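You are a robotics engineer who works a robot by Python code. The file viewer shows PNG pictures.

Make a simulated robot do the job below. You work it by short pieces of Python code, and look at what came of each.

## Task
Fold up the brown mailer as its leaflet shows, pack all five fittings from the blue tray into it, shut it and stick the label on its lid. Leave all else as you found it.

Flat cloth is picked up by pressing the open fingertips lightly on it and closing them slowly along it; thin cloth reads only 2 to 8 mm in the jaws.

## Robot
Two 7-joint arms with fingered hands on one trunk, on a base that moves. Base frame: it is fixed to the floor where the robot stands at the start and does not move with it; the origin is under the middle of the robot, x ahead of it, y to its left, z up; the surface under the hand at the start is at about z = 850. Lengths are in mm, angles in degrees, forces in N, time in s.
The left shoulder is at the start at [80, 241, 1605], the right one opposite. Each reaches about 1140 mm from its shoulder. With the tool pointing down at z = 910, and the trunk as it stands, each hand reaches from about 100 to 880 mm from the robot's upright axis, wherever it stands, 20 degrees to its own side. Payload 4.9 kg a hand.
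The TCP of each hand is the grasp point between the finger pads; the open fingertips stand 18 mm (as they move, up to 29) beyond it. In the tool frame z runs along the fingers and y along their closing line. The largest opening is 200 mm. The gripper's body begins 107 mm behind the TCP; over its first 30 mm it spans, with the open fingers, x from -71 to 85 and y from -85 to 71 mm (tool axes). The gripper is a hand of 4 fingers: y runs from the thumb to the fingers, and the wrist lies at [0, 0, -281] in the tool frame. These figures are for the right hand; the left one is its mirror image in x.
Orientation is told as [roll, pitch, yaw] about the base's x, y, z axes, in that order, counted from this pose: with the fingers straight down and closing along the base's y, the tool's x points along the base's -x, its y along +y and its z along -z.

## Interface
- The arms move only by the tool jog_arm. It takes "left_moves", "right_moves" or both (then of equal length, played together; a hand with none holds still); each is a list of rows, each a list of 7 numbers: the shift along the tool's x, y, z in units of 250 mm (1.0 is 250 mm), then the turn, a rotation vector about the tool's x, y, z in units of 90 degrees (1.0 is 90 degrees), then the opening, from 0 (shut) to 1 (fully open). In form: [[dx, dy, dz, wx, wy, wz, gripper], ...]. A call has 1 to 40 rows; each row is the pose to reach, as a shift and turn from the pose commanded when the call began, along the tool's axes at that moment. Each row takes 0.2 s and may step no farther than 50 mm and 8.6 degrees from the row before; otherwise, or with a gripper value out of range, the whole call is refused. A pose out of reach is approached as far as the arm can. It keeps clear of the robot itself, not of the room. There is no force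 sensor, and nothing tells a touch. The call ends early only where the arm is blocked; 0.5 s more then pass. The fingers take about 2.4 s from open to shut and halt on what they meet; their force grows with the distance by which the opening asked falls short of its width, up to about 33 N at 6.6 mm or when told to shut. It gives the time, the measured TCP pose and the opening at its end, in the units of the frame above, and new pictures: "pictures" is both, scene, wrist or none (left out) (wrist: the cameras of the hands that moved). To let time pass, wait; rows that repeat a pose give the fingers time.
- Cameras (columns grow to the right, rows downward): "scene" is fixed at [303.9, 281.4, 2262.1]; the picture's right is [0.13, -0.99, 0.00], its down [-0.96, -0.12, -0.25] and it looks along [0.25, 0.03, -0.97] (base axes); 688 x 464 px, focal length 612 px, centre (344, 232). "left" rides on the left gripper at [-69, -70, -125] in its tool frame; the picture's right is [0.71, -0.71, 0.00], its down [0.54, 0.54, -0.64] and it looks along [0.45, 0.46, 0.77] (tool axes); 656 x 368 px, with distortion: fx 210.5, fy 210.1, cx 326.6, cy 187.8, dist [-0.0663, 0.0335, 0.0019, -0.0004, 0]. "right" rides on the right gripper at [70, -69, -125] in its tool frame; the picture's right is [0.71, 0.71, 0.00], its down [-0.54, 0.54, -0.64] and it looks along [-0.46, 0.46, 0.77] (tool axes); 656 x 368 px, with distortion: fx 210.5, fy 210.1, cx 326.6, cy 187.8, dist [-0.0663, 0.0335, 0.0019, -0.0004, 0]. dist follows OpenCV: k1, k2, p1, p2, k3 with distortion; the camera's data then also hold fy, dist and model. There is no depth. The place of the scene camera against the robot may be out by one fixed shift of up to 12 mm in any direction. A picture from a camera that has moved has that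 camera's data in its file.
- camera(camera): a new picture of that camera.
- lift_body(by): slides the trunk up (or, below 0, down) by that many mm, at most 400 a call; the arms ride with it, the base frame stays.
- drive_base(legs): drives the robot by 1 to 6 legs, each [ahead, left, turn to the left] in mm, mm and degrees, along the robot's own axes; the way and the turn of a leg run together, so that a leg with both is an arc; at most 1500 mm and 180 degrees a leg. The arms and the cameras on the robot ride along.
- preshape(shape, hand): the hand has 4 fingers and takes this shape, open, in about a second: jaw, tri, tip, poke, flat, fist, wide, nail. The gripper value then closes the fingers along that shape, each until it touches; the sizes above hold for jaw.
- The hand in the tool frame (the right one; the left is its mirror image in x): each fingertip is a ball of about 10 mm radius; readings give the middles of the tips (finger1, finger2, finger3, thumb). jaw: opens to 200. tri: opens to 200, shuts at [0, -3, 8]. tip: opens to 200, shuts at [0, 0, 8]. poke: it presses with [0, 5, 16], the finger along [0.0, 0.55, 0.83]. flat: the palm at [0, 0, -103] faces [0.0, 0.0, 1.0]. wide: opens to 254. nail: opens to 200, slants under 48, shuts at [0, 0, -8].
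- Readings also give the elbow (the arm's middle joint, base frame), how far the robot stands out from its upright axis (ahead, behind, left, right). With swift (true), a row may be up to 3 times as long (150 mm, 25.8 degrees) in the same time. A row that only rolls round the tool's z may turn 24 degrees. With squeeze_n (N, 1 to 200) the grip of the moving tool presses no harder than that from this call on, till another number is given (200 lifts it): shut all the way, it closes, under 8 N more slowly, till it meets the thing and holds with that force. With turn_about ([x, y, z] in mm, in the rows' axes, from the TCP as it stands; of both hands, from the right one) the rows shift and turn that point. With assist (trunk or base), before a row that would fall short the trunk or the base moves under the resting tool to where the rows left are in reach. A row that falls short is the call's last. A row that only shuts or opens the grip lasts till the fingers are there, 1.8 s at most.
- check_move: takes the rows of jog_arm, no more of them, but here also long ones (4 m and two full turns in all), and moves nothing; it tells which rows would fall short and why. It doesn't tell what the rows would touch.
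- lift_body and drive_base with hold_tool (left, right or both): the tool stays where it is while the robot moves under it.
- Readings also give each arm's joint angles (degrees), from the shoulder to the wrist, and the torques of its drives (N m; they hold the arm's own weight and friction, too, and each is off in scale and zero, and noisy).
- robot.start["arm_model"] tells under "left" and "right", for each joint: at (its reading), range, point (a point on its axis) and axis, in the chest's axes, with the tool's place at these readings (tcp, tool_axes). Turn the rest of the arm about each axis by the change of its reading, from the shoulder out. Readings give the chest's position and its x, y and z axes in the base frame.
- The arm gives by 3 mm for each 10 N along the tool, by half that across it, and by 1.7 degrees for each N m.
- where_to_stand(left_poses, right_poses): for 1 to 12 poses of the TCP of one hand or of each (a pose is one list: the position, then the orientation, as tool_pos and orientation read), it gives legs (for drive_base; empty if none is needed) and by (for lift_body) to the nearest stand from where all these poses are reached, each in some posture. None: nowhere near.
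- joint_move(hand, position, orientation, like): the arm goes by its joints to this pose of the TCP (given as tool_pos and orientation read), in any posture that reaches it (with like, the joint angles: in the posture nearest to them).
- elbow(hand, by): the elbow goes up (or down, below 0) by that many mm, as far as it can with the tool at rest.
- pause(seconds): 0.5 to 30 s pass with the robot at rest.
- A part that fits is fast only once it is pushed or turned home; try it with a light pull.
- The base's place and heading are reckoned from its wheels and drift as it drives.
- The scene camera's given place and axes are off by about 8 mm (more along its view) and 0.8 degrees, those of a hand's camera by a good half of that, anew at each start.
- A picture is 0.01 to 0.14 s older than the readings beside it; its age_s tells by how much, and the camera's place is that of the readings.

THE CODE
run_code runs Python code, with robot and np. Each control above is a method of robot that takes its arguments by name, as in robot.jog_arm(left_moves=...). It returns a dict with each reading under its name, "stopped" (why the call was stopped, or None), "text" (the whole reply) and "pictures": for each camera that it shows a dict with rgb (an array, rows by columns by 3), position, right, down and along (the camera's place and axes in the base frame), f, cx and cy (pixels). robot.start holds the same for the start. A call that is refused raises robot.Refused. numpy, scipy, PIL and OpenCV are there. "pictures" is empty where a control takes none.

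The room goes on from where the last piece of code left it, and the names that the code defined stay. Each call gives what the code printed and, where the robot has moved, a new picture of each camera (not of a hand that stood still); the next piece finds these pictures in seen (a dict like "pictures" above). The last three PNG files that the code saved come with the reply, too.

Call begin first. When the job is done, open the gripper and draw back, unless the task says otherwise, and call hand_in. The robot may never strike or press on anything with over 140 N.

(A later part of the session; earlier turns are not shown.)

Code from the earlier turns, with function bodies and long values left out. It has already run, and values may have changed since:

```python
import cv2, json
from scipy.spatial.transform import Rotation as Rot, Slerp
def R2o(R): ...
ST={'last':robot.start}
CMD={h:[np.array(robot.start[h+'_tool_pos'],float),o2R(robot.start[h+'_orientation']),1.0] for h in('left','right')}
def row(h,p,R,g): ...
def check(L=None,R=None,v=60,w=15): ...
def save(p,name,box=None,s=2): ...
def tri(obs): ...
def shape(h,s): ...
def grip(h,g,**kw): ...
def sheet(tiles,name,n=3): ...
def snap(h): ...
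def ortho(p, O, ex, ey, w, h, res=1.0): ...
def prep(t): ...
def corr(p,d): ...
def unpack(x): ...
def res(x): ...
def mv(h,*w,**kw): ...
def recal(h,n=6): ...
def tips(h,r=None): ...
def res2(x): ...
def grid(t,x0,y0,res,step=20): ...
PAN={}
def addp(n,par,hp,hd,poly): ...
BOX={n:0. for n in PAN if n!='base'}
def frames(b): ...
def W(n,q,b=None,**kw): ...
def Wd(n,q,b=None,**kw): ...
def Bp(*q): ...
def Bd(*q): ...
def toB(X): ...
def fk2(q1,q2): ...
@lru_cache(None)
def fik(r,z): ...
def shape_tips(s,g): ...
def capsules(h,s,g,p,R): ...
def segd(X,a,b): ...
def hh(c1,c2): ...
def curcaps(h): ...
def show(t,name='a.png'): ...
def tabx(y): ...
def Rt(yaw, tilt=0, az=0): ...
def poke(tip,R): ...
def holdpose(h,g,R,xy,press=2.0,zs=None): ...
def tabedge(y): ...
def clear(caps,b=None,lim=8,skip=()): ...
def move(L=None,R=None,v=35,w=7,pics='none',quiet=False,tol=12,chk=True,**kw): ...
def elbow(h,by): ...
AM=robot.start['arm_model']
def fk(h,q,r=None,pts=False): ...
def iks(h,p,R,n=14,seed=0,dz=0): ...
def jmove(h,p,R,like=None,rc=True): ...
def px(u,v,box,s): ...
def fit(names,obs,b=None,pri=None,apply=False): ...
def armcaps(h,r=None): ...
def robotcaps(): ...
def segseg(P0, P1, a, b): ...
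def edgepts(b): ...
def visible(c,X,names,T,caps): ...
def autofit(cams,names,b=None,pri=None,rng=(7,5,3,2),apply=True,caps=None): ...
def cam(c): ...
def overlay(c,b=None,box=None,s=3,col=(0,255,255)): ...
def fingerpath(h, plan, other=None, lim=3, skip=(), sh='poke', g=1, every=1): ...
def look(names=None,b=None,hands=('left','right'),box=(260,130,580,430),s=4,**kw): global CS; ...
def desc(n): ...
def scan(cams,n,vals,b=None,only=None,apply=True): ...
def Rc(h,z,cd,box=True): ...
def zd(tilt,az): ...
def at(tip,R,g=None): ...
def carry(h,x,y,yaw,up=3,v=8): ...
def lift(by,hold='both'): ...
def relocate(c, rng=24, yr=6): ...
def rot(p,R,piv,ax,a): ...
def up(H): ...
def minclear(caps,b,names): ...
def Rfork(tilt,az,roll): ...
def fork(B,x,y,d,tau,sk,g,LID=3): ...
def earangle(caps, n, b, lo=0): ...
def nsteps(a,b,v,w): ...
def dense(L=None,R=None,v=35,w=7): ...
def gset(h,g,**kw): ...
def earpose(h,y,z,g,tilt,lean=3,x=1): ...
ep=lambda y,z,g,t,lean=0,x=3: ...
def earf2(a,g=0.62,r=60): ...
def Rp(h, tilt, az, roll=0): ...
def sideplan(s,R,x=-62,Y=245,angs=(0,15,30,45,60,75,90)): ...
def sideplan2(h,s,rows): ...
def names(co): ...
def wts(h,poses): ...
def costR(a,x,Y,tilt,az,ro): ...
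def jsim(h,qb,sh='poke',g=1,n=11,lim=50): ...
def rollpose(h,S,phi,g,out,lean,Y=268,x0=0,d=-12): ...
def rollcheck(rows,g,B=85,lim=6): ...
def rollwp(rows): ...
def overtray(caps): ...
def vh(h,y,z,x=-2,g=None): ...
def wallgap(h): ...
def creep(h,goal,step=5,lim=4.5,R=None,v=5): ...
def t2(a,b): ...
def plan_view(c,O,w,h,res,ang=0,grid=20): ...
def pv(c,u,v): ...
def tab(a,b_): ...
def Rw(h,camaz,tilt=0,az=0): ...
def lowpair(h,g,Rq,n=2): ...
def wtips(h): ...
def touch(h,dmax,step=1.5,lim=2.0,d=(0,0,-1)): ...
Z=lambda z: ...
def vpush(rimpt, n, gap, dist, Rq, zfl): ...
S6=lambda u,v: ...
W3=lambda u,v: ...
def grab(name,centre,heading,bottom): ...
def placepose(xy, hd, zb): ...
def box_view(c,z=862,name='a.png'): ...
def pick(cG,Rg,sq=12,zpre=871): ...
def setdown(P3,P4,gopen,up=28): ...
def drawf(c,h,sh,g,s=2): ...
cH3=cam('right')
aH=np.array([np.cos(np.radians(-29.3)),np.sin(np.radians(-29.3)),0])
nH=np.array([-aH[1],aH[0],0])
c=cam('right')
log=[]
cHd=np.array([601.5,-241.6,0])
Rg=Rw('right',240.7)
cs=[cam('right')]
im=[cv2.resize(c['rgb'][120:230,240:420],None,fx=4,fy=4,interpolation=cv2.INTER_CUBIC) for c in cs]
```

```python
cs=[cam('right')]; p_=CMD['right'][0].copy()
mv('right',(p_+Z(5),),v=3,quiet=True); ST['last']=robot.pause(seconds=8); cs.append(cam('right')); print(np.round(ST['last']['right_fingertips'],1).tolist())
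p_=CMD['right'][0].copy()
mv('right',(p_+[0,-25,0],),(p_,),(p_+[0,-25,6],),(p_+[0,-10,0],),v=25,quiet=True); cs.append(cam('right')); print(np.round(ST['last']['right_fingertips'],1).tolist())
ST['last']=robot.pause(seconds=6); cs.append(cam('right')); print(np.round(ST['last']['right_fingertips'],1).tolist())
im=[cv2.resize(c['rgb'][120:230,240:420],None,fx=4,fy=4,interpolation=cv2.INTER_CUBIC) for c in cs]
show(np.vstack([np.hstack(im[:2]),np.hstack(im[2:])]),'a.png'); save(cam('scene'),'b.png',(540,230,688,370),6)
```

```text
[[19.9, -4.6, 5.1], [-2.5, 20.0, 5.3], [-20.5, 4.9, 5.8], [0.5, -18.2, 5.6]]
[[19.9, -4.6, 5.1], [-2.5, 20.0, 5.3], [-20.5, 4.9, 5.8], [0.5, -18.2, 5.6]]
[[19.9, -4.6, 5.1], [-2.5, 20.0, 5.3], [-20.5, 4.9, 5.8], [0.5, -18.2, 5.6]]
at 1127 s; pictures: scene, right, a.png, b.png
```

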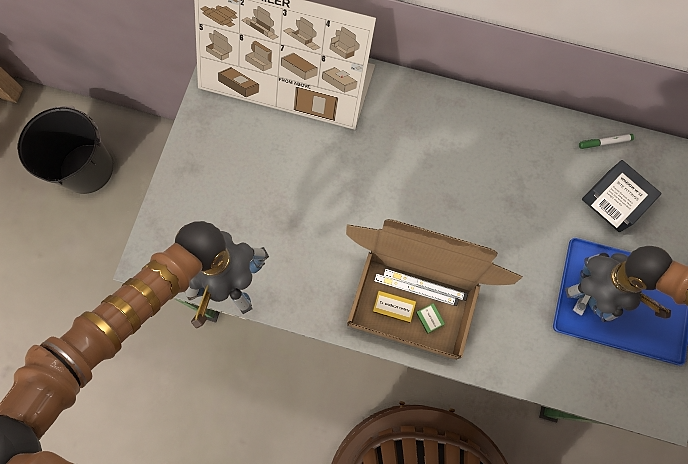

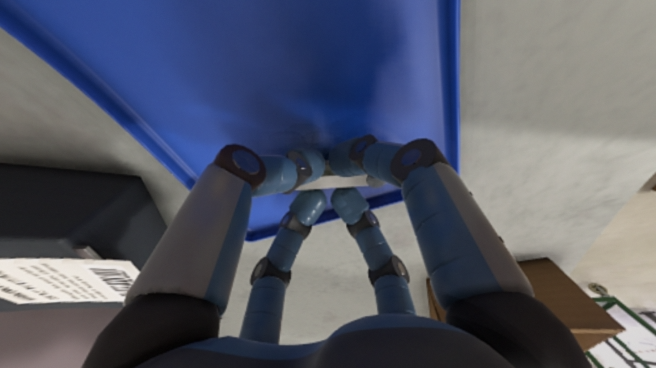

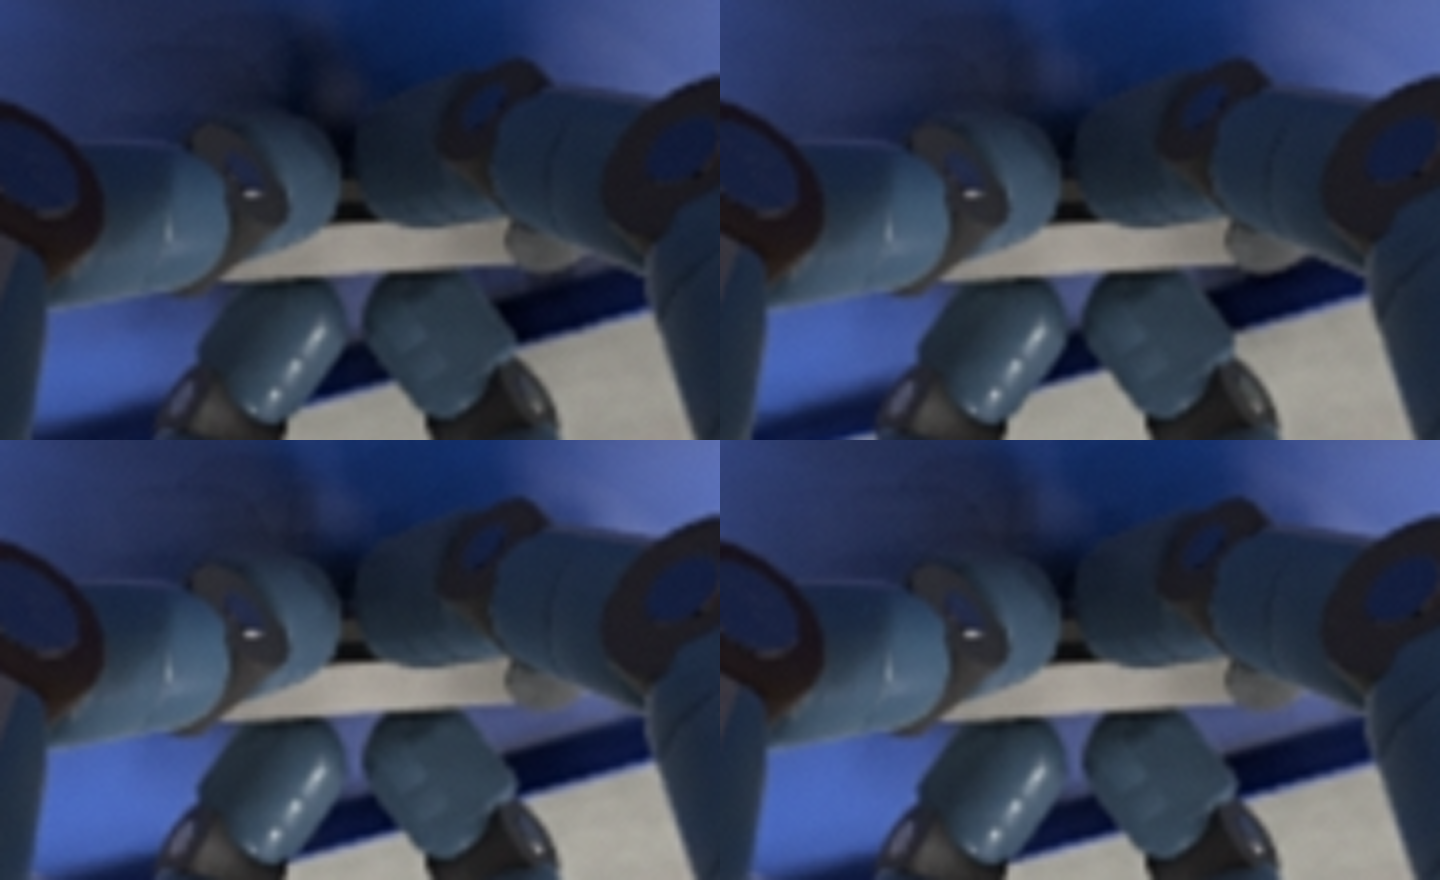

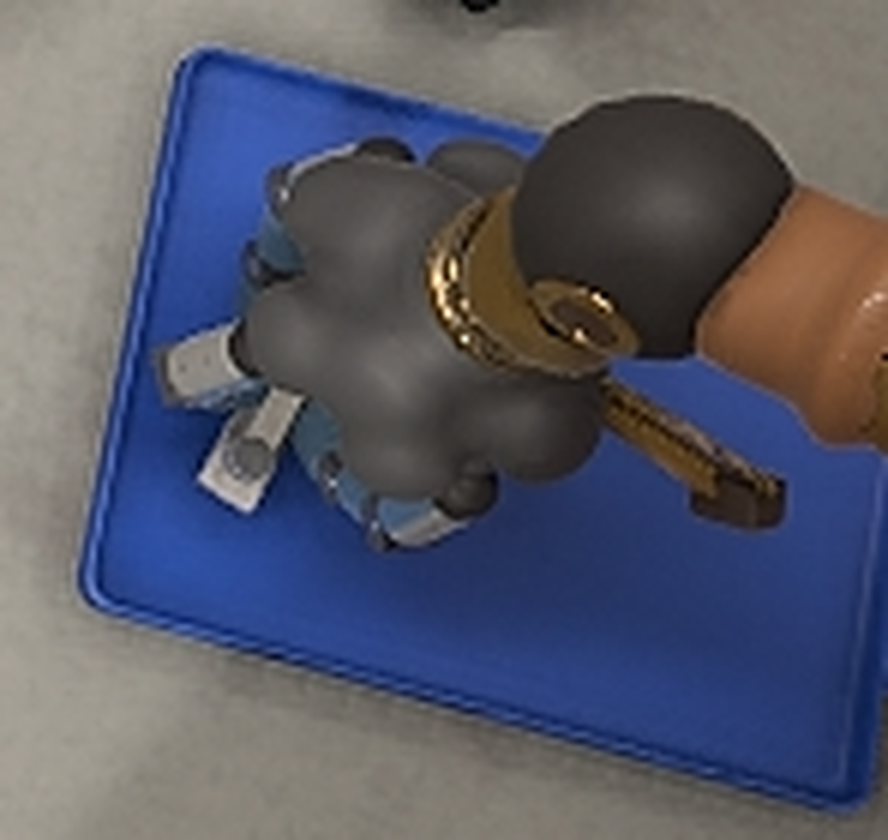

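```python
p_=CMD['right'][0]; grab('handle',(p_[0],p_[1],880),-29.3,p_[2]-5.5-14)
P1=(p_*[1,1,0]+Z(975),); P2=placepose((0,-300),-90,955); P3=placepose((-7,37),-90,955); P4=placepose((-7,37),-90,872)
print(R2o(P4[1]).round(1),P4[0].round(1))
for g in (0.1,0.3): print(g,clear(capsules('right','jaw',g,*P4),BOX,8,('base','table')))
mv('right',P1,v=10,quiet=True); mv('right',P2,P3,v=16,w=5)
mv('right',(P4[0]+Z(15),),v=8)
c=cam('right'); save(c,'a.png',(200,100,460,270),5)
```

```text
[  0.    0.  -54.3] [511.7 190.2 891.5]
0.1 {}
0.3 {}
right pos [510.4 189.8 975.4] o [  0.    0.1 -54.4] err [-1.3 -0.4  0.9] [ 0.1  0.1 -0.1] w 28.3 q [3, 50, -90, 85, 50, -86, 48] t 1137.0
right pos [511.5 191.4 905.2] o [  0.    0.1 -54.4] err [-0.2  1.2 -1.3] [ 0.1  0.1 -0.1] w 28.3 q [1, 47, -91, 76, 48, -79, 44] t 1139.3
at 1139 s; pictures: scene, right, a.png
```

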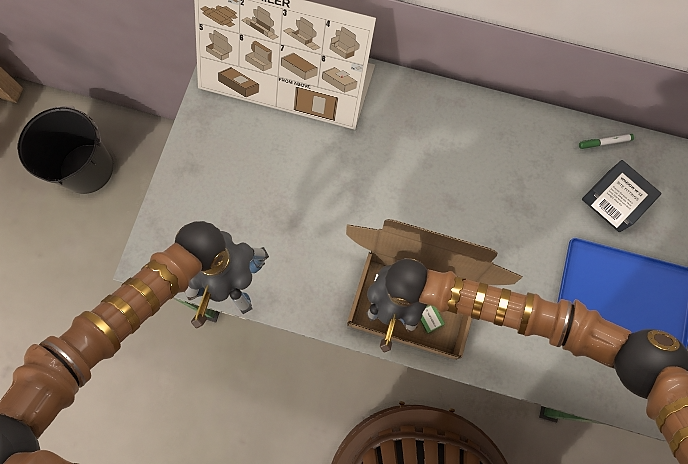

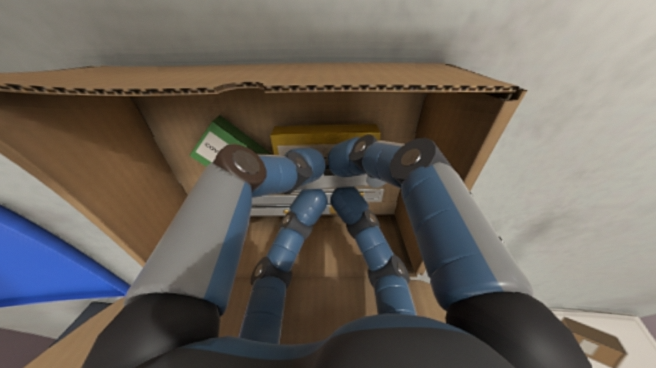

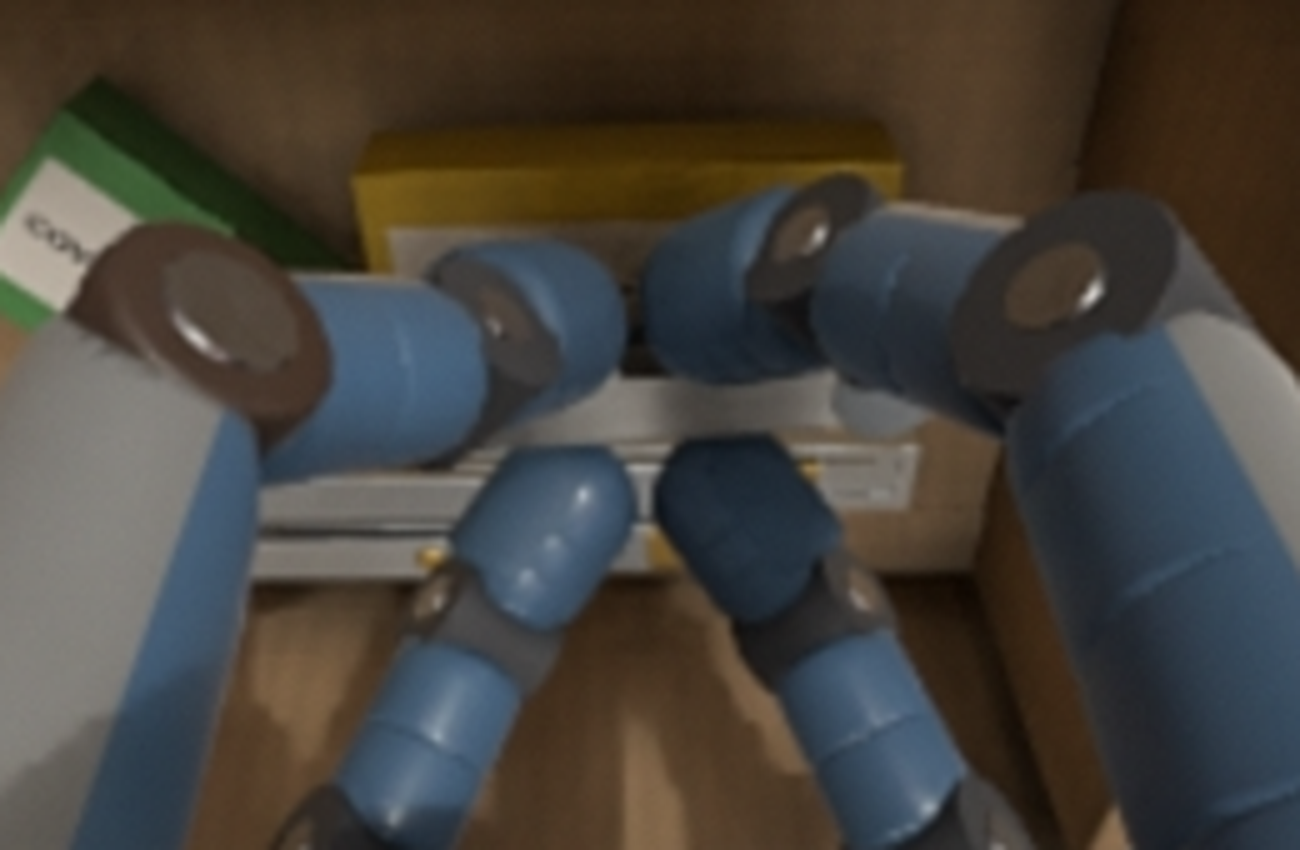

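```python
mv('right',(P4[0]+Z(7),),v=4,quiet=True)
touch('right',12,step=1.2,lim=2.0); print(wtips('right').tolist())
gset('right',0.3,squeeze_n=200); gset('right',0.3); gset('right',0.3)
mv('right',(CMD['right'][0]+Z(15),),v=5,quiet=True); mv('right',(CMD['right'][0]*[1,1,0]+Z(985),),v=12,quiet=True)
c=cam('right'); save(c,'b.png',(130,20,530,280),3)
mv('right',(Bp(-20,-290,0)*[1,1,0]+Z(995),),v=25)
box_view(cam('scene'),870,'a.png')
```

```text
touch [-0.7, 0.4, 1.1, -0.4, 0.3, -0.6, 0.2, 1.3, 3.4] at [511.9 191.2 891.1]
[[496.6, 204.7, 886.0], [530.3, 199.3, 886.3], [529.4, 177.9, 885.1], [496.8, 181.0, 885.5]]
right tips [[37, 0, 6], [0, 37, 7], [-37, 0, 7], [0, -38, 8]]
right tips [[40, 0, 8], [0, 40, 8], [-39, 0, 9], [0, -40, 8]]
right tips [[41, 0, 9], [0, 38, 8], [-40, 0, 8], [0, -40, 8]]
right pos [ 444.3 -130.5  996.1] o [  0.2   0.  -54.4] err [-1.6 -0.2  1.1] [ 0.1 -0.2 -0.1] w 59.9 q [57, 56, -119, 122, 46, -87, 40] t 1153.4
at 1153 s; pictures: scene, right, b.png, a.png
```

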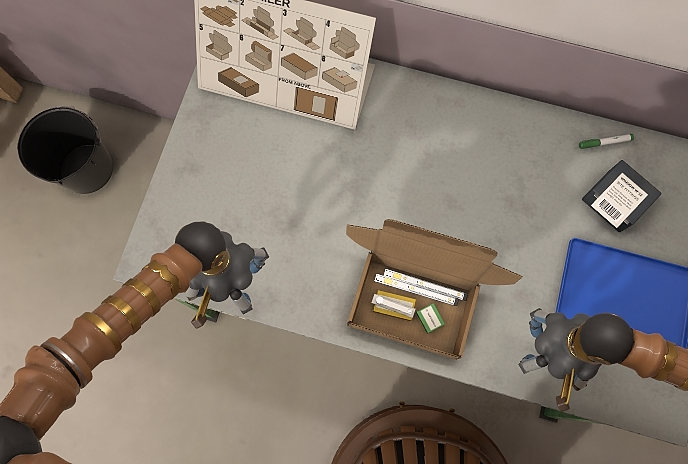

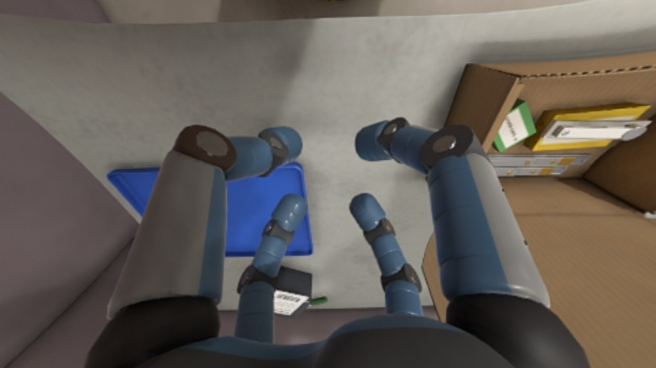

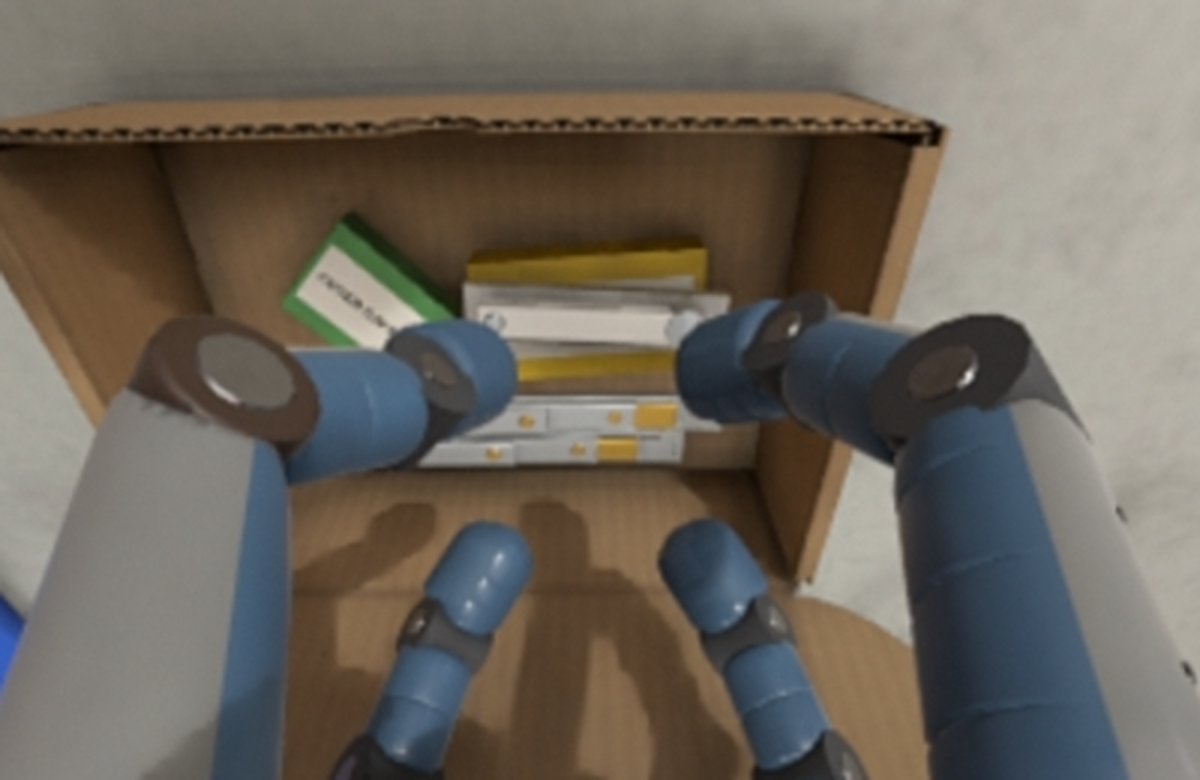

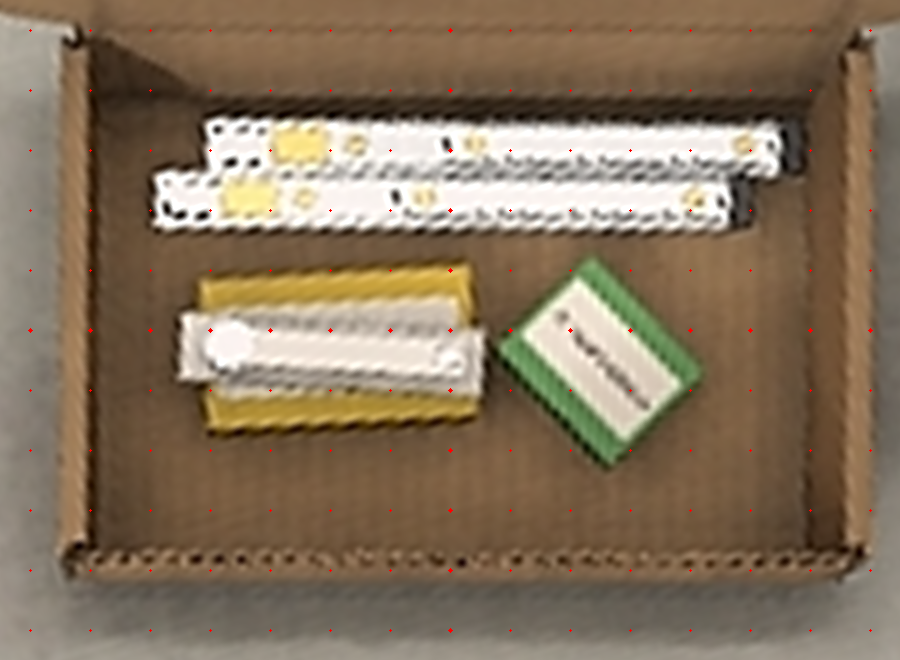

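```python
print({k:round(v,1) for k,v in BOX.items()})
for n in PAN:
    if n in('B','LID') or PAN[n]['par']=='LID': print(n,list(PAN[n].keys()),PAN[n]['hp'],PAN[n]['out'],np.round(PAN[n].get('poly',[]),0).tolist())
print(AM['left']['range'],AM['right']['range'])
look(['x','y','yaw','B','LID'],hands=('left','right'),box=(320,190,560,400),s=4,pri={'x':3,'y':3,'yaw':1,'B':3,'LID':3},rng=(3,2))
```

```text
{'F': 89.8, 'B': 85.3, 'LID': 0.3, 'TUCK': 0.0, 'eFL': 90, 'eBL': 90, 'SL': 89, 'TL': 90, 'IL': 91, 'WL': 0, 'eFR': 90, 'eBR': 90, 'SR': 89, 'TR': 90, 'IR': 91, 'WR': 0.0, 'x': 512.6, 'y': 152.6, 'z': 851.5, 'yaw': -9.3, 'rx': 0, 'ry': 0}
B ['par', 'hp', 'out', 'poly', 'pts', 'edge'] [81.  0.  0.] [1. 0. 0.] [[81.0, -124.0], [81.0, 124.0], [160.0, 124.0], [160.0, -124.0]]
LID ['par', 'hp', 'out', 'poly', 'pts', 'edge'] [160.   0.   0.] [1. 0. 0.] [[160.0, -116.0], [160.0, 116.0], [318.0, 116.0], [318.0, -116.0]]
TUCK ['par', 'hp', 'out', 'poly', 'pts', 'edge'] [318.   0.   0.] [1. 0. 0.] [[318.0, -112.0], [318.0, 112.0], [374.0, 112.0], [384.0, 107.0], [388.0, 97.0], [388.0, -97.0], [384.0, -107.0], [374.0, -112.0]]
WL ['par', 'hp', 'out', 'poly', 'pts', 'edge'] [240.  116.5   0. ] [0. 1. 0.] [[161.0, 116.0], [164.0, 130.0], [179.0, 151.0], [199.0, 168.0], [227.0, 183.0], [240.0, 185.0], [289.0, 185.0], [311.0, 116.0]]
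WR ['par', 'hp', 'out', 'poly', 'pts', 'edge'] [ 240.  -116.5    0. ] [ 0. -1.  0.] [[161.0, -116.0], [164.0, -130.0], [179.0, -151.0], [199.0, -168.0], [227.0, -183.0], [240.0, -185.0], [289.0, -185.0], [311.0, -116.0]]
[[-107.0, 107.0], [-66.0, 124.0], [-147.0, 147.0], [2.0, 147.0], [-164.0, 164.0], [-115.0, 115.0], [-172.0, 172.0]] [[-107.0, 107.0], [-66.0, 124.0], [-147.0, 147.0], [2.0, 147.0], [-164.0, 164.0], [-115.0, 115.0], [-172.0, 172.0]]
{'x': '512.6±0.2', 'y': '151.8±0.3', 'yaw': '-9.5±0.1', 'B': '86.8±0.6', 'LID': '-1.9±0.8'} n [450, 184, 181] med 0.79
at 1153 s; pictures: a.png, b.png
```

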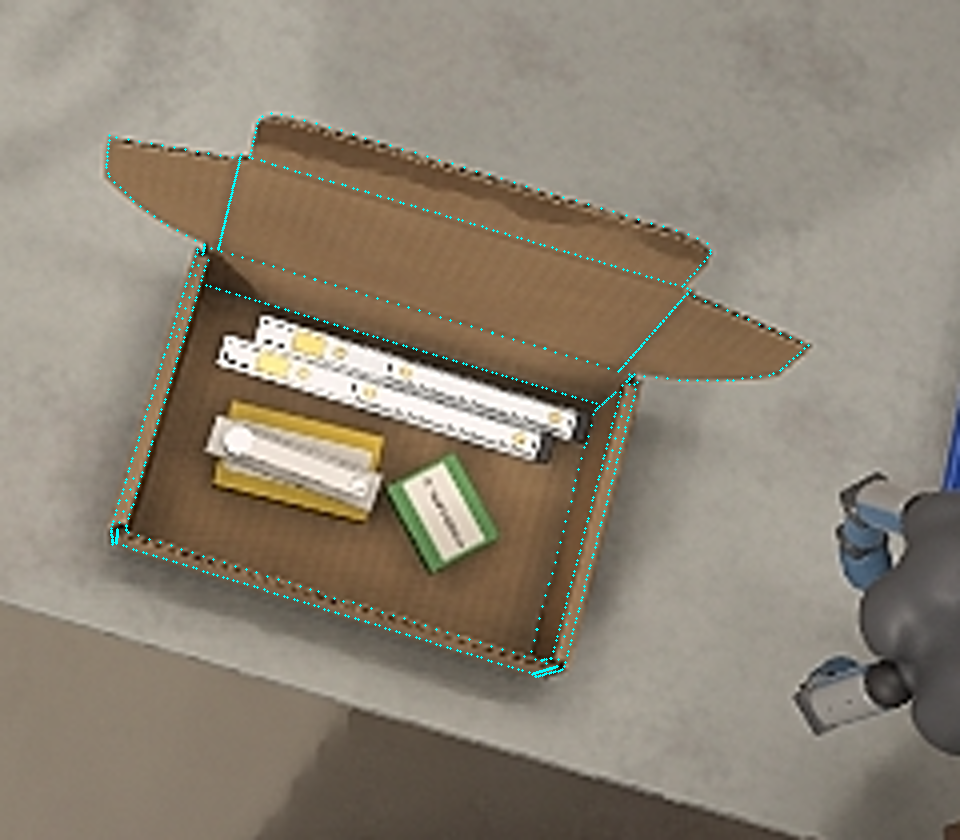

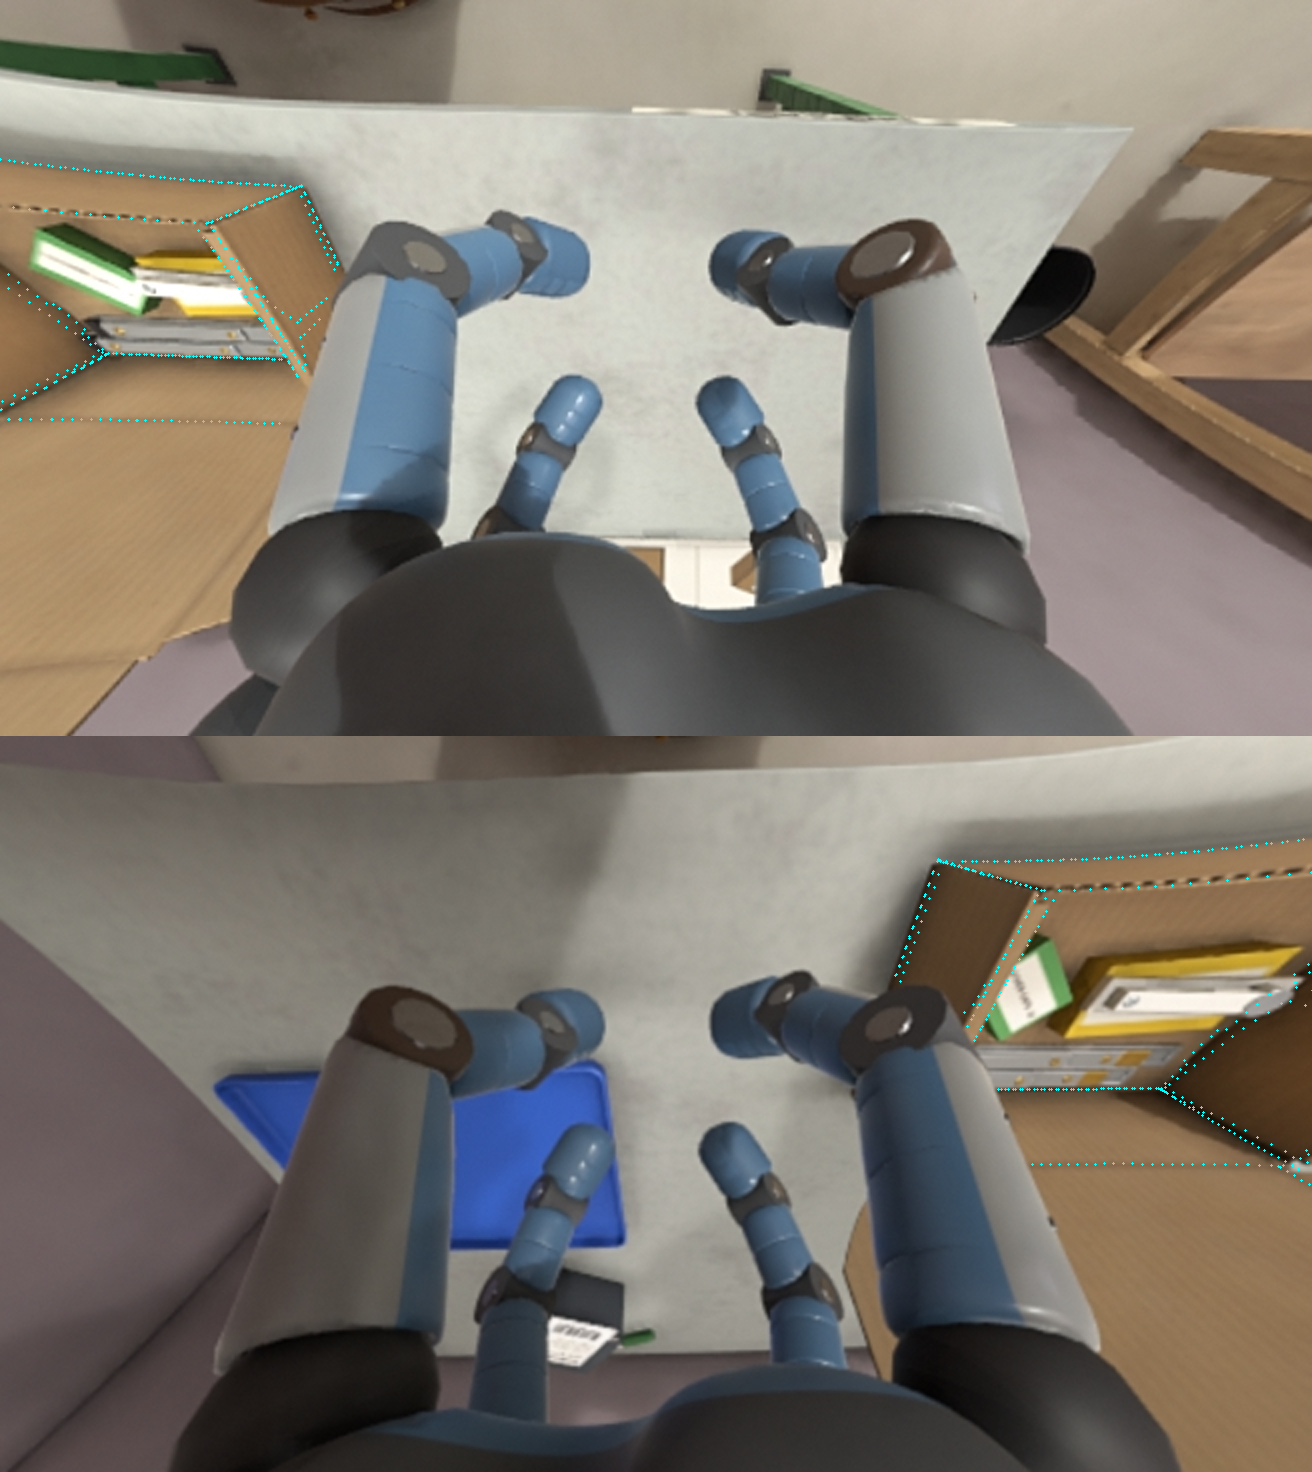

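```python
BOX.update(B=86,LID=-0.8)
def tipsof(h,g,Rq): return np.array([e for n,a,e,r in capsules(h,'jaw',g,np.zeros(3),Rq) if n.endswith('tip')])
FN=['f1','f2','f3','th']
def extreme(h,g,Rq,d):
    Tq=tipsof(h,g,Rq); k=int(np.argmax(Tq@d)); return Tq[k],FN[k]
def suppose(tilt,az,rl,g,u,y,ang):
    z=Bd(*zd(tilt,az)); Rq=Rc('left',z,[0,0,1],box=False)@Rot.from_euler('z',rl,degrees=True).as_matrix()
    Tq=tipsof('left',g,Rq); n=Wd('LID',(0,0,-1),**ang); k=int(np.argmax(Tq@n+0.25*Tq[:,2]))
    return W('LID',(160+u,y,11.5),**ang)-Tq[k],Rq,FN[k]
res=[]; ang0=dict(B=88,LID=3)
for tilt in (55,65,75):
  for az in (-90,-80):
    for rl in (-90,-75,-60,-45,-30,-15):
      for g in (0.7,0.9):
        for u,y in ((140,85),(132,75)):
            p_,Rq,fn=suppose(tilt,az,rl,g,u,y,ang0); cp=capsules('left','jaw',g,p_,Rq); m={}
            for tk in (0,70,100):
                d=clear(cp,{**BOX,**ang0,'TUCK':tk},15,('base',)); d.pop(fn+'tip/LID',None)
                for k_,v_ in d.items(): m[k_]=min(v_,m.get(k_,99))
            res.append((min(m.values()) if m else 15,tilt,az,rl,g,u,y,fn,sorted(m,key=m.get)[:2]))
res.sort(reverse=True)
for r_ in res[:25]: print(r_)
```

```text
(1.0, 75, -80, -30, 0.9, 132, 75, 'f1', ['f1b/TUCK', 'f1b/LID'])
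(0.5, 75, -80, -45, 0.9, 132, 75, 'f1', ['f1b/TUCK', 'f1b/LID'])
(-0.0, 75, -80, -60, 0.9, 132, 75, 'f1', ['f1b/TUCK', 'f1b/LID'])
(-1.5, 75, -90, -75, 0.9, 132, 75, 'f1', ['f1b/LID', 'f1b/TUCK'])
(-1.7, 75, -90, -30, 0.9, 132, 75, 'f1', ['f1b/LID', 'f1b/WL'])
(-1.7, 75, -90, -60, 0.9, 132, 75, 'f1', ['f1b/LID', 'f1b/TUCK'])
(-1.8, 75, -90, -45, 0.9, 132, 75, 'f1', ['f1b/LID', 'f1b/WL'])
(-2.2, 75, -90, -75, 0.9, 140, 85, 'f1', ['f1b/TUCK', 'f1b/LID'])
(-2.3, 75, -90, -60, 0.9, 140, 85, 'f1', ['f1b/TUCK', 'f1b/LID'])
(-2.5, 75, -90, -45, 0.9, 140, 85, 'f1', ['f1b/TUCK', 'f1b/LID'])
(-2.7, 75, -90, -30, 0.9, 140, 85, 'f1', ['f1b/TUCK', 'f1b/LID'])
(-3.3, 75, -80, -60, 0.9, 140, 85, 'f1', ['f1b/TUCK', 'f1tip/TUCK'])
(-3.5, 75, -80, -45, 0.9, 140, 85, 'f1', ['f1b/TUCK', 'f1tip/TUCK'])
(-3.7, 75, -80, -30, 0.9, 140, 85, 'f1', ['f1b/TUCK', 'f1tip/TUCK'])
(-3.7, 65, -90, -90, 0.9, 132, 75, 'th', ['thb/TUCK', 'f1tip/SL'])
(-3.8, 75, -90, -15, 0.9, 140, 85, 'f1', ['f2tip/TL', 'f2tip/IL'])
(-3.9, 75, -80, -15, 0.9, 140, 85, 'f1', ['f1b/TUCK', 'f1tip/TUCK'])
(-4.2, 65, -90, -15, 0.9, 132, 75, 'f1', ['f1b/TUCK', 'f2tip/SL'])
(-4.7, 65, -90, -30, 0.9, 132, 75, 'f1', ['f1b/TUCK', 'f1b/LID'])
(-4.8, 75, -80, -90, 0.7, 132, 75, 'th', ['thb/TUCK', 'thb/LID'])
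(-5.3, 65, -90, -45, 0.9, 132, 75, 'f1', ['f1b/TUCK', 'f1b/LID'])
(-5.4, 75, -80, -15, 0.7, 132, 75, 'f1', ['f1b/LID', 'f1b/WL'])
(-5.7, 65, -80, -90, 0.9, 132, 75, 'th', ['f2tip/F', 'thb/TUCK'])
(-5.8, 65, -80, -15, 0.9, 132, 75, 'f1', ['f1b/TUCK', 'f2tip/TL'])
(-5.9, 65, -90, -60, 0.9, 132, 75, 'f1', ['f1b/TUCK', 'f1b/LID'])
at 1153 s; pictures: none, as the robot has not moved
```

```python
res=[]
for tilt in (62,70,78):
  for az in (-80,-72):
    for rl in (-75,-60,-45,-30,-15):
      for g in (0.7,0.85,1.0):
        for u,y in ((132,80),(122,80)):
            p_,Rq,fn=suppose(tilt,az,rl,g,u,y,ang0); cp=capsules('left','jaw',g,p_,Rq); m={}
            for tk in (45,92):
                d=clear(cp,{**BOX,**ang0,'TUCK':tk},15,('base',)); d.pop(fn+'tip/LID',None)
                for k_,v_ in d.items(): m[k_]=min(v_+(5 if k_==fn+'b/LID' else 0),m.get(k_,99))
            res.append((min(m.values()) if m else 15,tilt,az,rl,g,u,y,fn,sorted(m,key=m.get)[:2]))
res.sort(reverse=True)
for r_ in res[:22]: print(r_)
for r_ in res[:6]:
    p_,Rq,fn=suppose(*r_[1:7],ang0); print(r_[1:7],p_.round(),iks('left',p_,Rq,n=6)[:2])
```

```text
(14.5, 78, -72, -45, 1.0, 122, 80, 'f1', ['f1b/TUCK', 'f1b/LID'])
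(14.1, 78, -80, -45, 1.0, 122, 80, 'f1', ['f1b/WL', 'f1tip/WL'])
(12.4, 78, -80, -60, 1.0, 122, 80, 'f1', ['f1b/TUCK', 'f1b/WL'])
(10.8, 78, -72, -60, 1.0, 122, 80, 'f1', ['f1b/TUCK', 'f1a/TUCK'])
(10.7, 62, -80, -75, 1.0, 122, 80, 'th', ['thb/WL', 'f2tip/SL'])
(9.5, 70, -80, -45, 1.0, 122, 80, 'f1', ['f1b/TUCK', 'f1a/TUCK'])
(7.7, 70, -72, -45, 1.0, 122, 80, 'f1', ['f1b/TUCK', 'f1a/TUCK'])
(7.5, 70, -72, -60, 0.85, 122, 80, 'f1', ['f1b/WL', 'f1b/LID'])
(7.4, 78, -72, -60, 0.85, 122, 80, 'f1', ['f1b/WL', 'f1b/LID'])
(7.4, 70, -72, -45, 0.85, 122, 80, 'f1', ['f1b/WL', 'f1b/LID'])
(7.3, 78, -72, -45, 0.85, 122, 80, 'f1', ['f1b/WL', 'f1b/LID'])
(7.3, 78, -72, -60, 0.85, 132, 80, 'f1', ['f1b/TUCK', 'f1b/WL'])
(6.7, 78, -72, -45, 0.85, 132, 80, 'f1', ['f1b/TUCK', 'f1b/WL'])
(6.3, 78, -72, -30, 1.0, 132, 80, 'f1', ['f2b/TL', 'f2b/IL'])
(6.0, 78, -72, -30, 0.85, 132, 80, 'f1', ['f1b/TUCK', 'f1b/WL'])
(6.0, 78, -80, -45, 1.0, 132, 80, 'f1', ['f1b/TUCK', 'f1tip/TUCK'])
(5.9, 70, -80, -60, 1.0, 122, 80, 'f1', ['f1b/TUCK', 'f1a/TUCK'])
(4.9, 78, -72, -45, 1.0, 132, 80, 'f1', ['f1b/TUCK', 'f1tip/TUCK'])
(4.9, 62, -80, -75, 1.0, 132, 80, 'th', ['thb/TUCK', 'thtip/TUCK'])
(4.4, 62, -72, -60, 0.85, 122, 80, 'f1', ['f1b/TUCK', 'f1b/LID'])
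(4.2, 70, -72, -30, 0.85, 122, 80, 'f1', ['f2tip/TL', 'f2tip/IL'])
(4.1, 62, -72, -45, 0.85, 122, 80, 'f1', ['f1b/TUCK', 'f1b/LID'])
(78, -72, -45, 1.0, 122, 80) [ 485.  211. 1054.] [(5, [-94, -61, 50, 93, -28, 52, -121], [134.0, 615.0, 1353.0]), (3, [-15, -3, 46, 93, 80, -112, 86], [91.0, 268.0, 1147.0])]
(78, -80, -45, 1.0, 122, 80) [ 485.  226. 1054.] [(9, [-95, -57, 57, 87, -37, 65, -116], [145.0, 599.0, 1332.0]), (5, [-80, -11, 101, 87, 88, -110, 85], [102.0, 342.0, 1158.0])]
(78, -80, -60, 1.0, 122, 80) [ 489.  220. 1082.] [(4, [-97, -62, 55, 91, -31, 61, -103], [161.0, 618.0, 1366.0]), (3, [-81, -10, 103, 91, 88, -112, 104], [105.0, 334.0, 1156.0])]
(78, -72, -60, 1.0, 122, 80) [ 490.  205. 1082.] [(27, [-65, -25, 73, 97, 102, -88, 105], [41.0, 416.0, 1183.0]), (4, [-92, -62, 52, 97, -30, 51, -102], [128.0, 620.0, 1360.0])]
(62, -80, -75, 1.0, 122, 80) [540. 270. 972.] [(9, [71, 16, -53, 76, 72, -106, 107], [157.0, 367.0, 1171.0]), (7, [62, 73, -140, 76, -9, 51, -105], [295.0, 598.0, 1431.0])]
(70, -80, -45, 1.0, 122, 80) [ 485.  226. 1055.] [(8, [71, 76, -139, 94, -9, 48, -134], [246.0, 635.0, 1459.0]), (5, [-75, -12, 96, 93, 82, -110, 88], [95.0, 342.0, 1158.0])]
at 1153 s; pictures: none, as the robot has not moved
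```

```python
def supposeR(tilt,az,rl,g,u,y,ang):
    z=Bd(*zd(tilt,az)); Rq=Rc('right',z,[0,0,1],box=False)@Rot.from_euler('z',rl,degrees=True).as_matrix()
    Tq=tipsof('right',g,Rq); n=Wd('LID',(0,0,-1),**ang); k=int(np.argmax(Tq@n+0.25*Tq[:,2]))
    return W('LID',(160+u,y,11.5),**ang)-Tq[k],Rq,FN[k]
for rl in (45,135,225,315):
    p_,Rq,fn=supposeR(78,76,rl,1.0,124,-60,ang0); cp=capsules('right','jaw',1.0,p_,Rq)
    print(rl,fn,p_.round(),toB(p_+Rq@[70,-69,-125]).round(),clear(cp,{**BOX,**ang0,'TUCK':92},15,('base',)))
    print('   ',iks('right',p_,Rq,n=8)[:2])
print(R2o(CMD['right'][1]),toB(CMD['right'][0]+CMD['right'][1]@[70,-69,-125])-toB(CMD['right'][0]))
```

```text
45 f1 [ 468.  118. 1056.] [   3. -163.  298.] {'f1b/LID': 10.8, 'f1tip/LID': 0.6, 'f1a/TUCK': 6.6, 'f1b/TUCK': 8.2}
    [(38, [-6, -20, -10, 109, 72, -52, 99], [-39.0, -246.0, 1161.0]), (38, [-9, -20, -8, 109, 72, -51, 99], [-37.0, -253.0, 1161.0])]
135 th [ 468.  118. 1056.] [  -5. -190.  162.] {'thb/LID': 10.8, 'thtip/LID': 0.6, 'tha/TUCK': 6.6, 'thb/TUCK': 8.2}
    [(38, [-47, -21, 17, 109, -102, 37, 14], [2.0, -341.0, 1164.0]), (10, [-70, -25, 30, 109, 81, -27, -162], [43.0, -397.0, 1175.0])]
225 f3 [ 468.  118. 1056.] [-140. -157.  163.] {'f3b/LID': 10.8, 'f3tip/LID': 0.6, 'f3a/TUCK': 6.6, 'f3b/TUCK': 8.2}
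    [(38, [6, -21, -18, 109, 70, -56, -83], [-46.0, -216.0, 1164.0]), (38, [-5, -20, -11, 109, 72, -52, -82], [-39.0, -244.0, 1161.0])]
315 f2 [ 468.  118. 1056.] [-132. -129.  299.] {'f2b/LID': 10.8, 'f2tip/LID': 0.6, 'f2a/TUCK': 6.6, 'f2b/TUCK': 8.2}
    [(38, [11, -22, -21, 109, 69, -58, 6], [-48.0, -200.0, 1166.0]), (38, [-1, -21, -13, 109, 71, -53, 8], [-41.0, -235.0, 1162.0])]
[  0.           0.         -54.32024923] [-98.28985206   0.32400956 125.        ]
at 1153 s; pictures: none, as the robot has not moved
```

```python
ang0=dict(B=88.5,LID=6)
pS,RS,fn=supposeR(78,76,315,1.0,124,-62,ang0)
RPu=Rc('left',[0,0,-1],[-1,1,0]); tipPu,fnP=extreme('left',0.9,RPu,Bd(-1,0,0)); print(fnP,toB(Bp(0,0,0)+tipPu).round(),R2o(RPu).round())
def pushpose(tk,ang,lev=57,y=-50): return W('TUCK',(318+lev,y,-11.5),**{**ang,'TUCK':tk})-tipPu,RPu
cS=capsules('right','jaw',1.0,pS,RS)
for tk,an in ((0,{}),(0,ang0),(30,ang0),(60,ang0),(92,ang0)):
    cp=capsules('left','jaw',0.9,*pushpose(tk,an)); b={**BOX,**an,'TUCK':tk}; print(tk,pushpose(tk,an)[0].round(),clear(cp,b,12),hh(cp,cS),clear(cS,b,10,('base',)))
pP=pushpose(0,{})[0]+Bd(15,0,0)
Lw=[(CMD['left'][0]*[1,1,0]+Z(1230),None,0.9),(np.array([680,400,1240.]),RPu),(pP*[1,1,0]+Z(1240),RPu),(pP,RPu),pushpose(45,ang0),pushpose(92,ang0)]
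check(L=Lw)
Rw_=[(CMD['right'][0]+[-20,-30,80],),(pS+Bd(-45,-190,35),RS,1.0),(pS+Bd(-35,0,25),RS),(pS,RS)]
check(R=Rw_)
for p_,R_,g_ in dense(R=Rw_)['right'][::3]: print(p_.round(),clear(capsules('right','jaw',g_,p_,R_),BOX,15,('base',)),overtray(capsules('right','jaw',g_,p_,R_)))
```

```text
f1 [-100.   -0.   -8.] [  0.   0. 170.]
0 [ 717.   67. 1152.] {'f1b/TUCK': 1.8, 'f1tip/TUCK': -2.0} (86.0, 'f1tip', 'f2tip') {}
0 [ 679.   73. 1154.] {'f1b/TUCK': 4.6, 'f1tip/TUCK': 0.3} (74.6, 'f1tip', 'f2tip') {'f2tip/LID': 0.6}
30 [ 650.   78. 1149.] {'f1tip/TUCK': 0.5} (69.2, 'f1tip', 'f2tip') {'f2tip/LID': 0.6}
60 [ 627.   82. 1131.] {'f1tip/TUCK': 0.5} (49.7, 'f1tip', 'f1tip') {'f2tip/LID': 0.6}
92 [ 615.   84. 1101.] {'f1tip/TUCK': 0.5} (41.5, 'f1tip', 'f2tip') {'f2tip/LID': 0.6, 'f2a/TUCK': 5.2, 'f2b/TUCK': 6.5}
every row is in reach
left fingertips at the last pose, as now bent (base frame): [[571.0, 91.0, 1093.0], [608.0, 39.0, 1093.0], [660.0, 76.0, 1093.0], [623.0, 127.0, 1093.0]]
right hand would fall short: row 16, 17, 18, 19, 20 (row 16: joint 1, 3 at its end (1 is at the shoulder); short by 7.0 mm and 6.0 degrees; another posture of the arm reaches the last pose; with assist the robot looks for a place from which the rows are in reach)
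right fingertips at the last pose, as now bent (base frame): [[465.0, 132.0, 1093.0], [499.0, 108.0, 1054.0], [459.0, 117.0, 1014.0], [426.0, 140.0, 1054.0]]
[ 439. -140. 1022.] {} 1004
[ 423. -153. 1076.] {} 1054
[ 414. -132. 1079.] {} 1040
[ 405. -112. 1082.] {} 1020
[ 396.  -91. 1086.] {} 1111
[ 386.  -70. 1089.] {} 1093
[ 3.970e+02 -1.000e+00  1.087e+03] {} 1000000000
[ 418.   92. 1082.] {} 1000000000
[ 459.  117. 1055.] {} 1000000000
at 1153 s; pictures: scene
```

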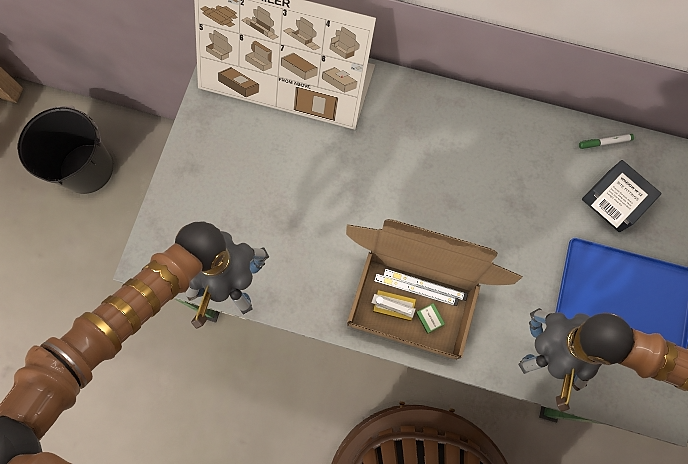

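```python
def rchk(**kw):
    out=dense(kw.get('L'),kw.get('R'),60,15); n=len(next(iter(out.values())))
    idx=np.unique(np.linspace(0,n-1,min(n,40)).round().astype(int))
    t=robot.check_move(**{h+'_moves':[row(h,*out[h][i]) for i in idx] for h in out})['text']; return ' | '.join(l[:170] for l in t.split('\n') if 'fingertips' not in l)
for tilt,az,rl,y in ((78,76,315,-62),(70,80,315,-70),(62,80,315,-80),(70,90,315,-70),(62,88,315,-80)):
    p_,Rq,fn=supposeR(tilt,az,rl,1.0,124,y,ang0); cp=capsules('right','jaw',1.0,p_,Rq)
    print(tilt,az,y,clear(cp,{**BOX,**ang0,'TUCK':85},12,('base',)))
    for off in ((-35,-60,40),(-35,-150,40)):
        print('   ',off,rchk(R=[(CMD['right'][0]+[0,0,80],),(p_+Bd(*off),Rq,1.0),(p_+Bd(-35,0,25),Rq),(p_,Rq)]))
```

```text
78 76 -62 {'f2b/LID': 10.5, 'f2tip/LID': 0.6, 'f2a/TUCK': 10.6, 'f2b/TUCK': 11.7}
    (-35, -60, 40) every row is in reach
    (-35, -150, 40) right hand would fall short: row 16, 17, 18 (row 16: joint 3 at its end (1 is at the shoulder); short by 5.0 mm and 4.0 degrees; another posture of the arm reaches the la
70 80 -70 {'f2b/LID': 8.7, 'f2tip/LID': 0.6, 'f2a/TUCK': 6.1, 'f2b/TUCK': 6.3}
    (-35, -60, 40) every row is in reach
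    (-35, -150, 40) every row is in reach
62 80 -80 {'f2b/LID': 8.2, 'f2tip/LID': 0.6, 'f2a/TUCK': 6.9, 'f2b/TUCK': 3.5}
    (-35, -60, 40) every row is in reach
    (-35, -150, 40) every row is in reach
70 90 -70 {'f2b/LID': 4.9, 'f2tip/LID': 0.6, 'f2a/TUCK': 9.0, 'f2b/TUCK': 7.5, 'f3tip/TR': 11.6, 'f3tip/IR': 11.6}
    (-35, -60, 40) every row is in reach
    (-35, -150, 40) every row is in reach
62 88 -80 {'f2b/LID': 5.4, 'f2tip/LID': 0.6, 'f2a/TUCK': 10.2, 'f2b/TUCK': 4.7, 'f2b/WR': 10.4, 'f2tip/WR': 11.9}
    (-35, -60, 40) every row is in reach
    (-35, -150, 40) every row is in reach
at 1153 s; pictures: scene
```

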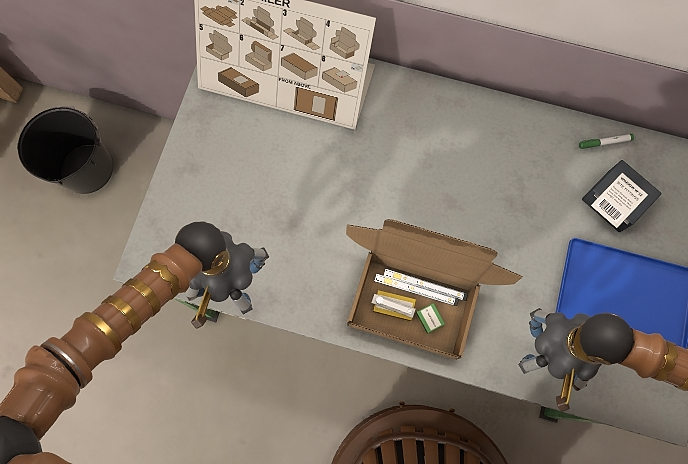

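```python
pS,RS,fn=supposeR(72,82,315,1.0,124,-70,ang0); cS=capsules('right','jaw',1.0,pS,RS)
def pushpose(tk,ang,lev=57,y=-62): return W('TUCK',(318+lev,y,-11.5),**{**ang,'TUCK':tk})-tipPu,RPu
def pathclear(h,wps,b=None,other=None,lim=15,skip=('base',),sh='jaw'):
    m={}; mh=(1e9,)
    for p_,R_,g_ in dense(**{h[0].upper():wps},v=20,w=6)[h]:
        cp=capsules(h,sh,g_,p_,R_)
        for k_,v_ in clear(cp,b or BOX,lim,skip).items(): m[k_]=min(v_,m.get(k_,99))
        if other: mh=min(mh,hh(cp,other))
    return m,mh
Rw_=[(CMD['right'][0]+[0,0,80],),(pS+Bd(-35,-110,40),RS,1.0),(pS+Bd(-25,0,20),RS),(pS,RS)]
pP=pushpose(0,{})[0]+Bd(15,0,0)
Lw=[(CMD['left'][0]*[1,1,0]+Z(1230),None,0.9),(np.array([680,400,1240.]),RPu),(pP*[1,1,0]+Z(1240),RPu),(pP,RPu)]
a_=pathclear('right',Rw_); b_=pathclear('left',Lw,other=cS); print(a_,b_,rchk(R=Rw_),hh(capsules('left','jaw',0.9,*pushpose(92,ang0)),cS))
assert min(list(a_[0].values())+list(b_[0].values())+[99])>6
mv('right',*Rw_,v=25,w=6); mv('left',*Lw,v=30,w=8)
print(hh(armcaps('left'),armcaps('right')))
look(['x','y','yaw','B','LID'],hands=('left','right'),box=(320,150,600,400),s=4,pri={'x':3,'y':3,'yaw':1,'B':2,'LID':2},rng=(3,2))
```

```text
({}, (1000000000.0,)) ({'f1tip/TUCK': 12.9, 'f1b/TUCK': 14.1}, (94.1, 'f1tip', 'f2tip')) every row is in reach (39.9, 'f1tip', 'f2b')
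right pos [ 455.2   99.6 1057.2] o [   0.    71.7 -107.6] err [0.4 1.2 1.5] [-0.3  0.1 -0.1] w 198.0 q [82, 39, -136, 114, 74, -18, 39] t 1159.2
left pos [ 730.5   52.3 1151.7] o [  0.    0.  170.3] err [ 0.5 -0.1  0.1] [ 0.   0.  -0.2] w 178.9 q [24, 86, -106, 85, 87, -74, -37] t 1167.0
(346.0, 'ua', 'ua')
{'x': '513.9±0.3', 'y': '150.8±0.5', 'yaw': '-9.5±0.1', 'B': '86.8±0.8', 'LID': '-1.5±1.1'} n [325, 27, 275] med 0.72
at 1167 s; pictures: scene, right, left, a.png, b.png
```

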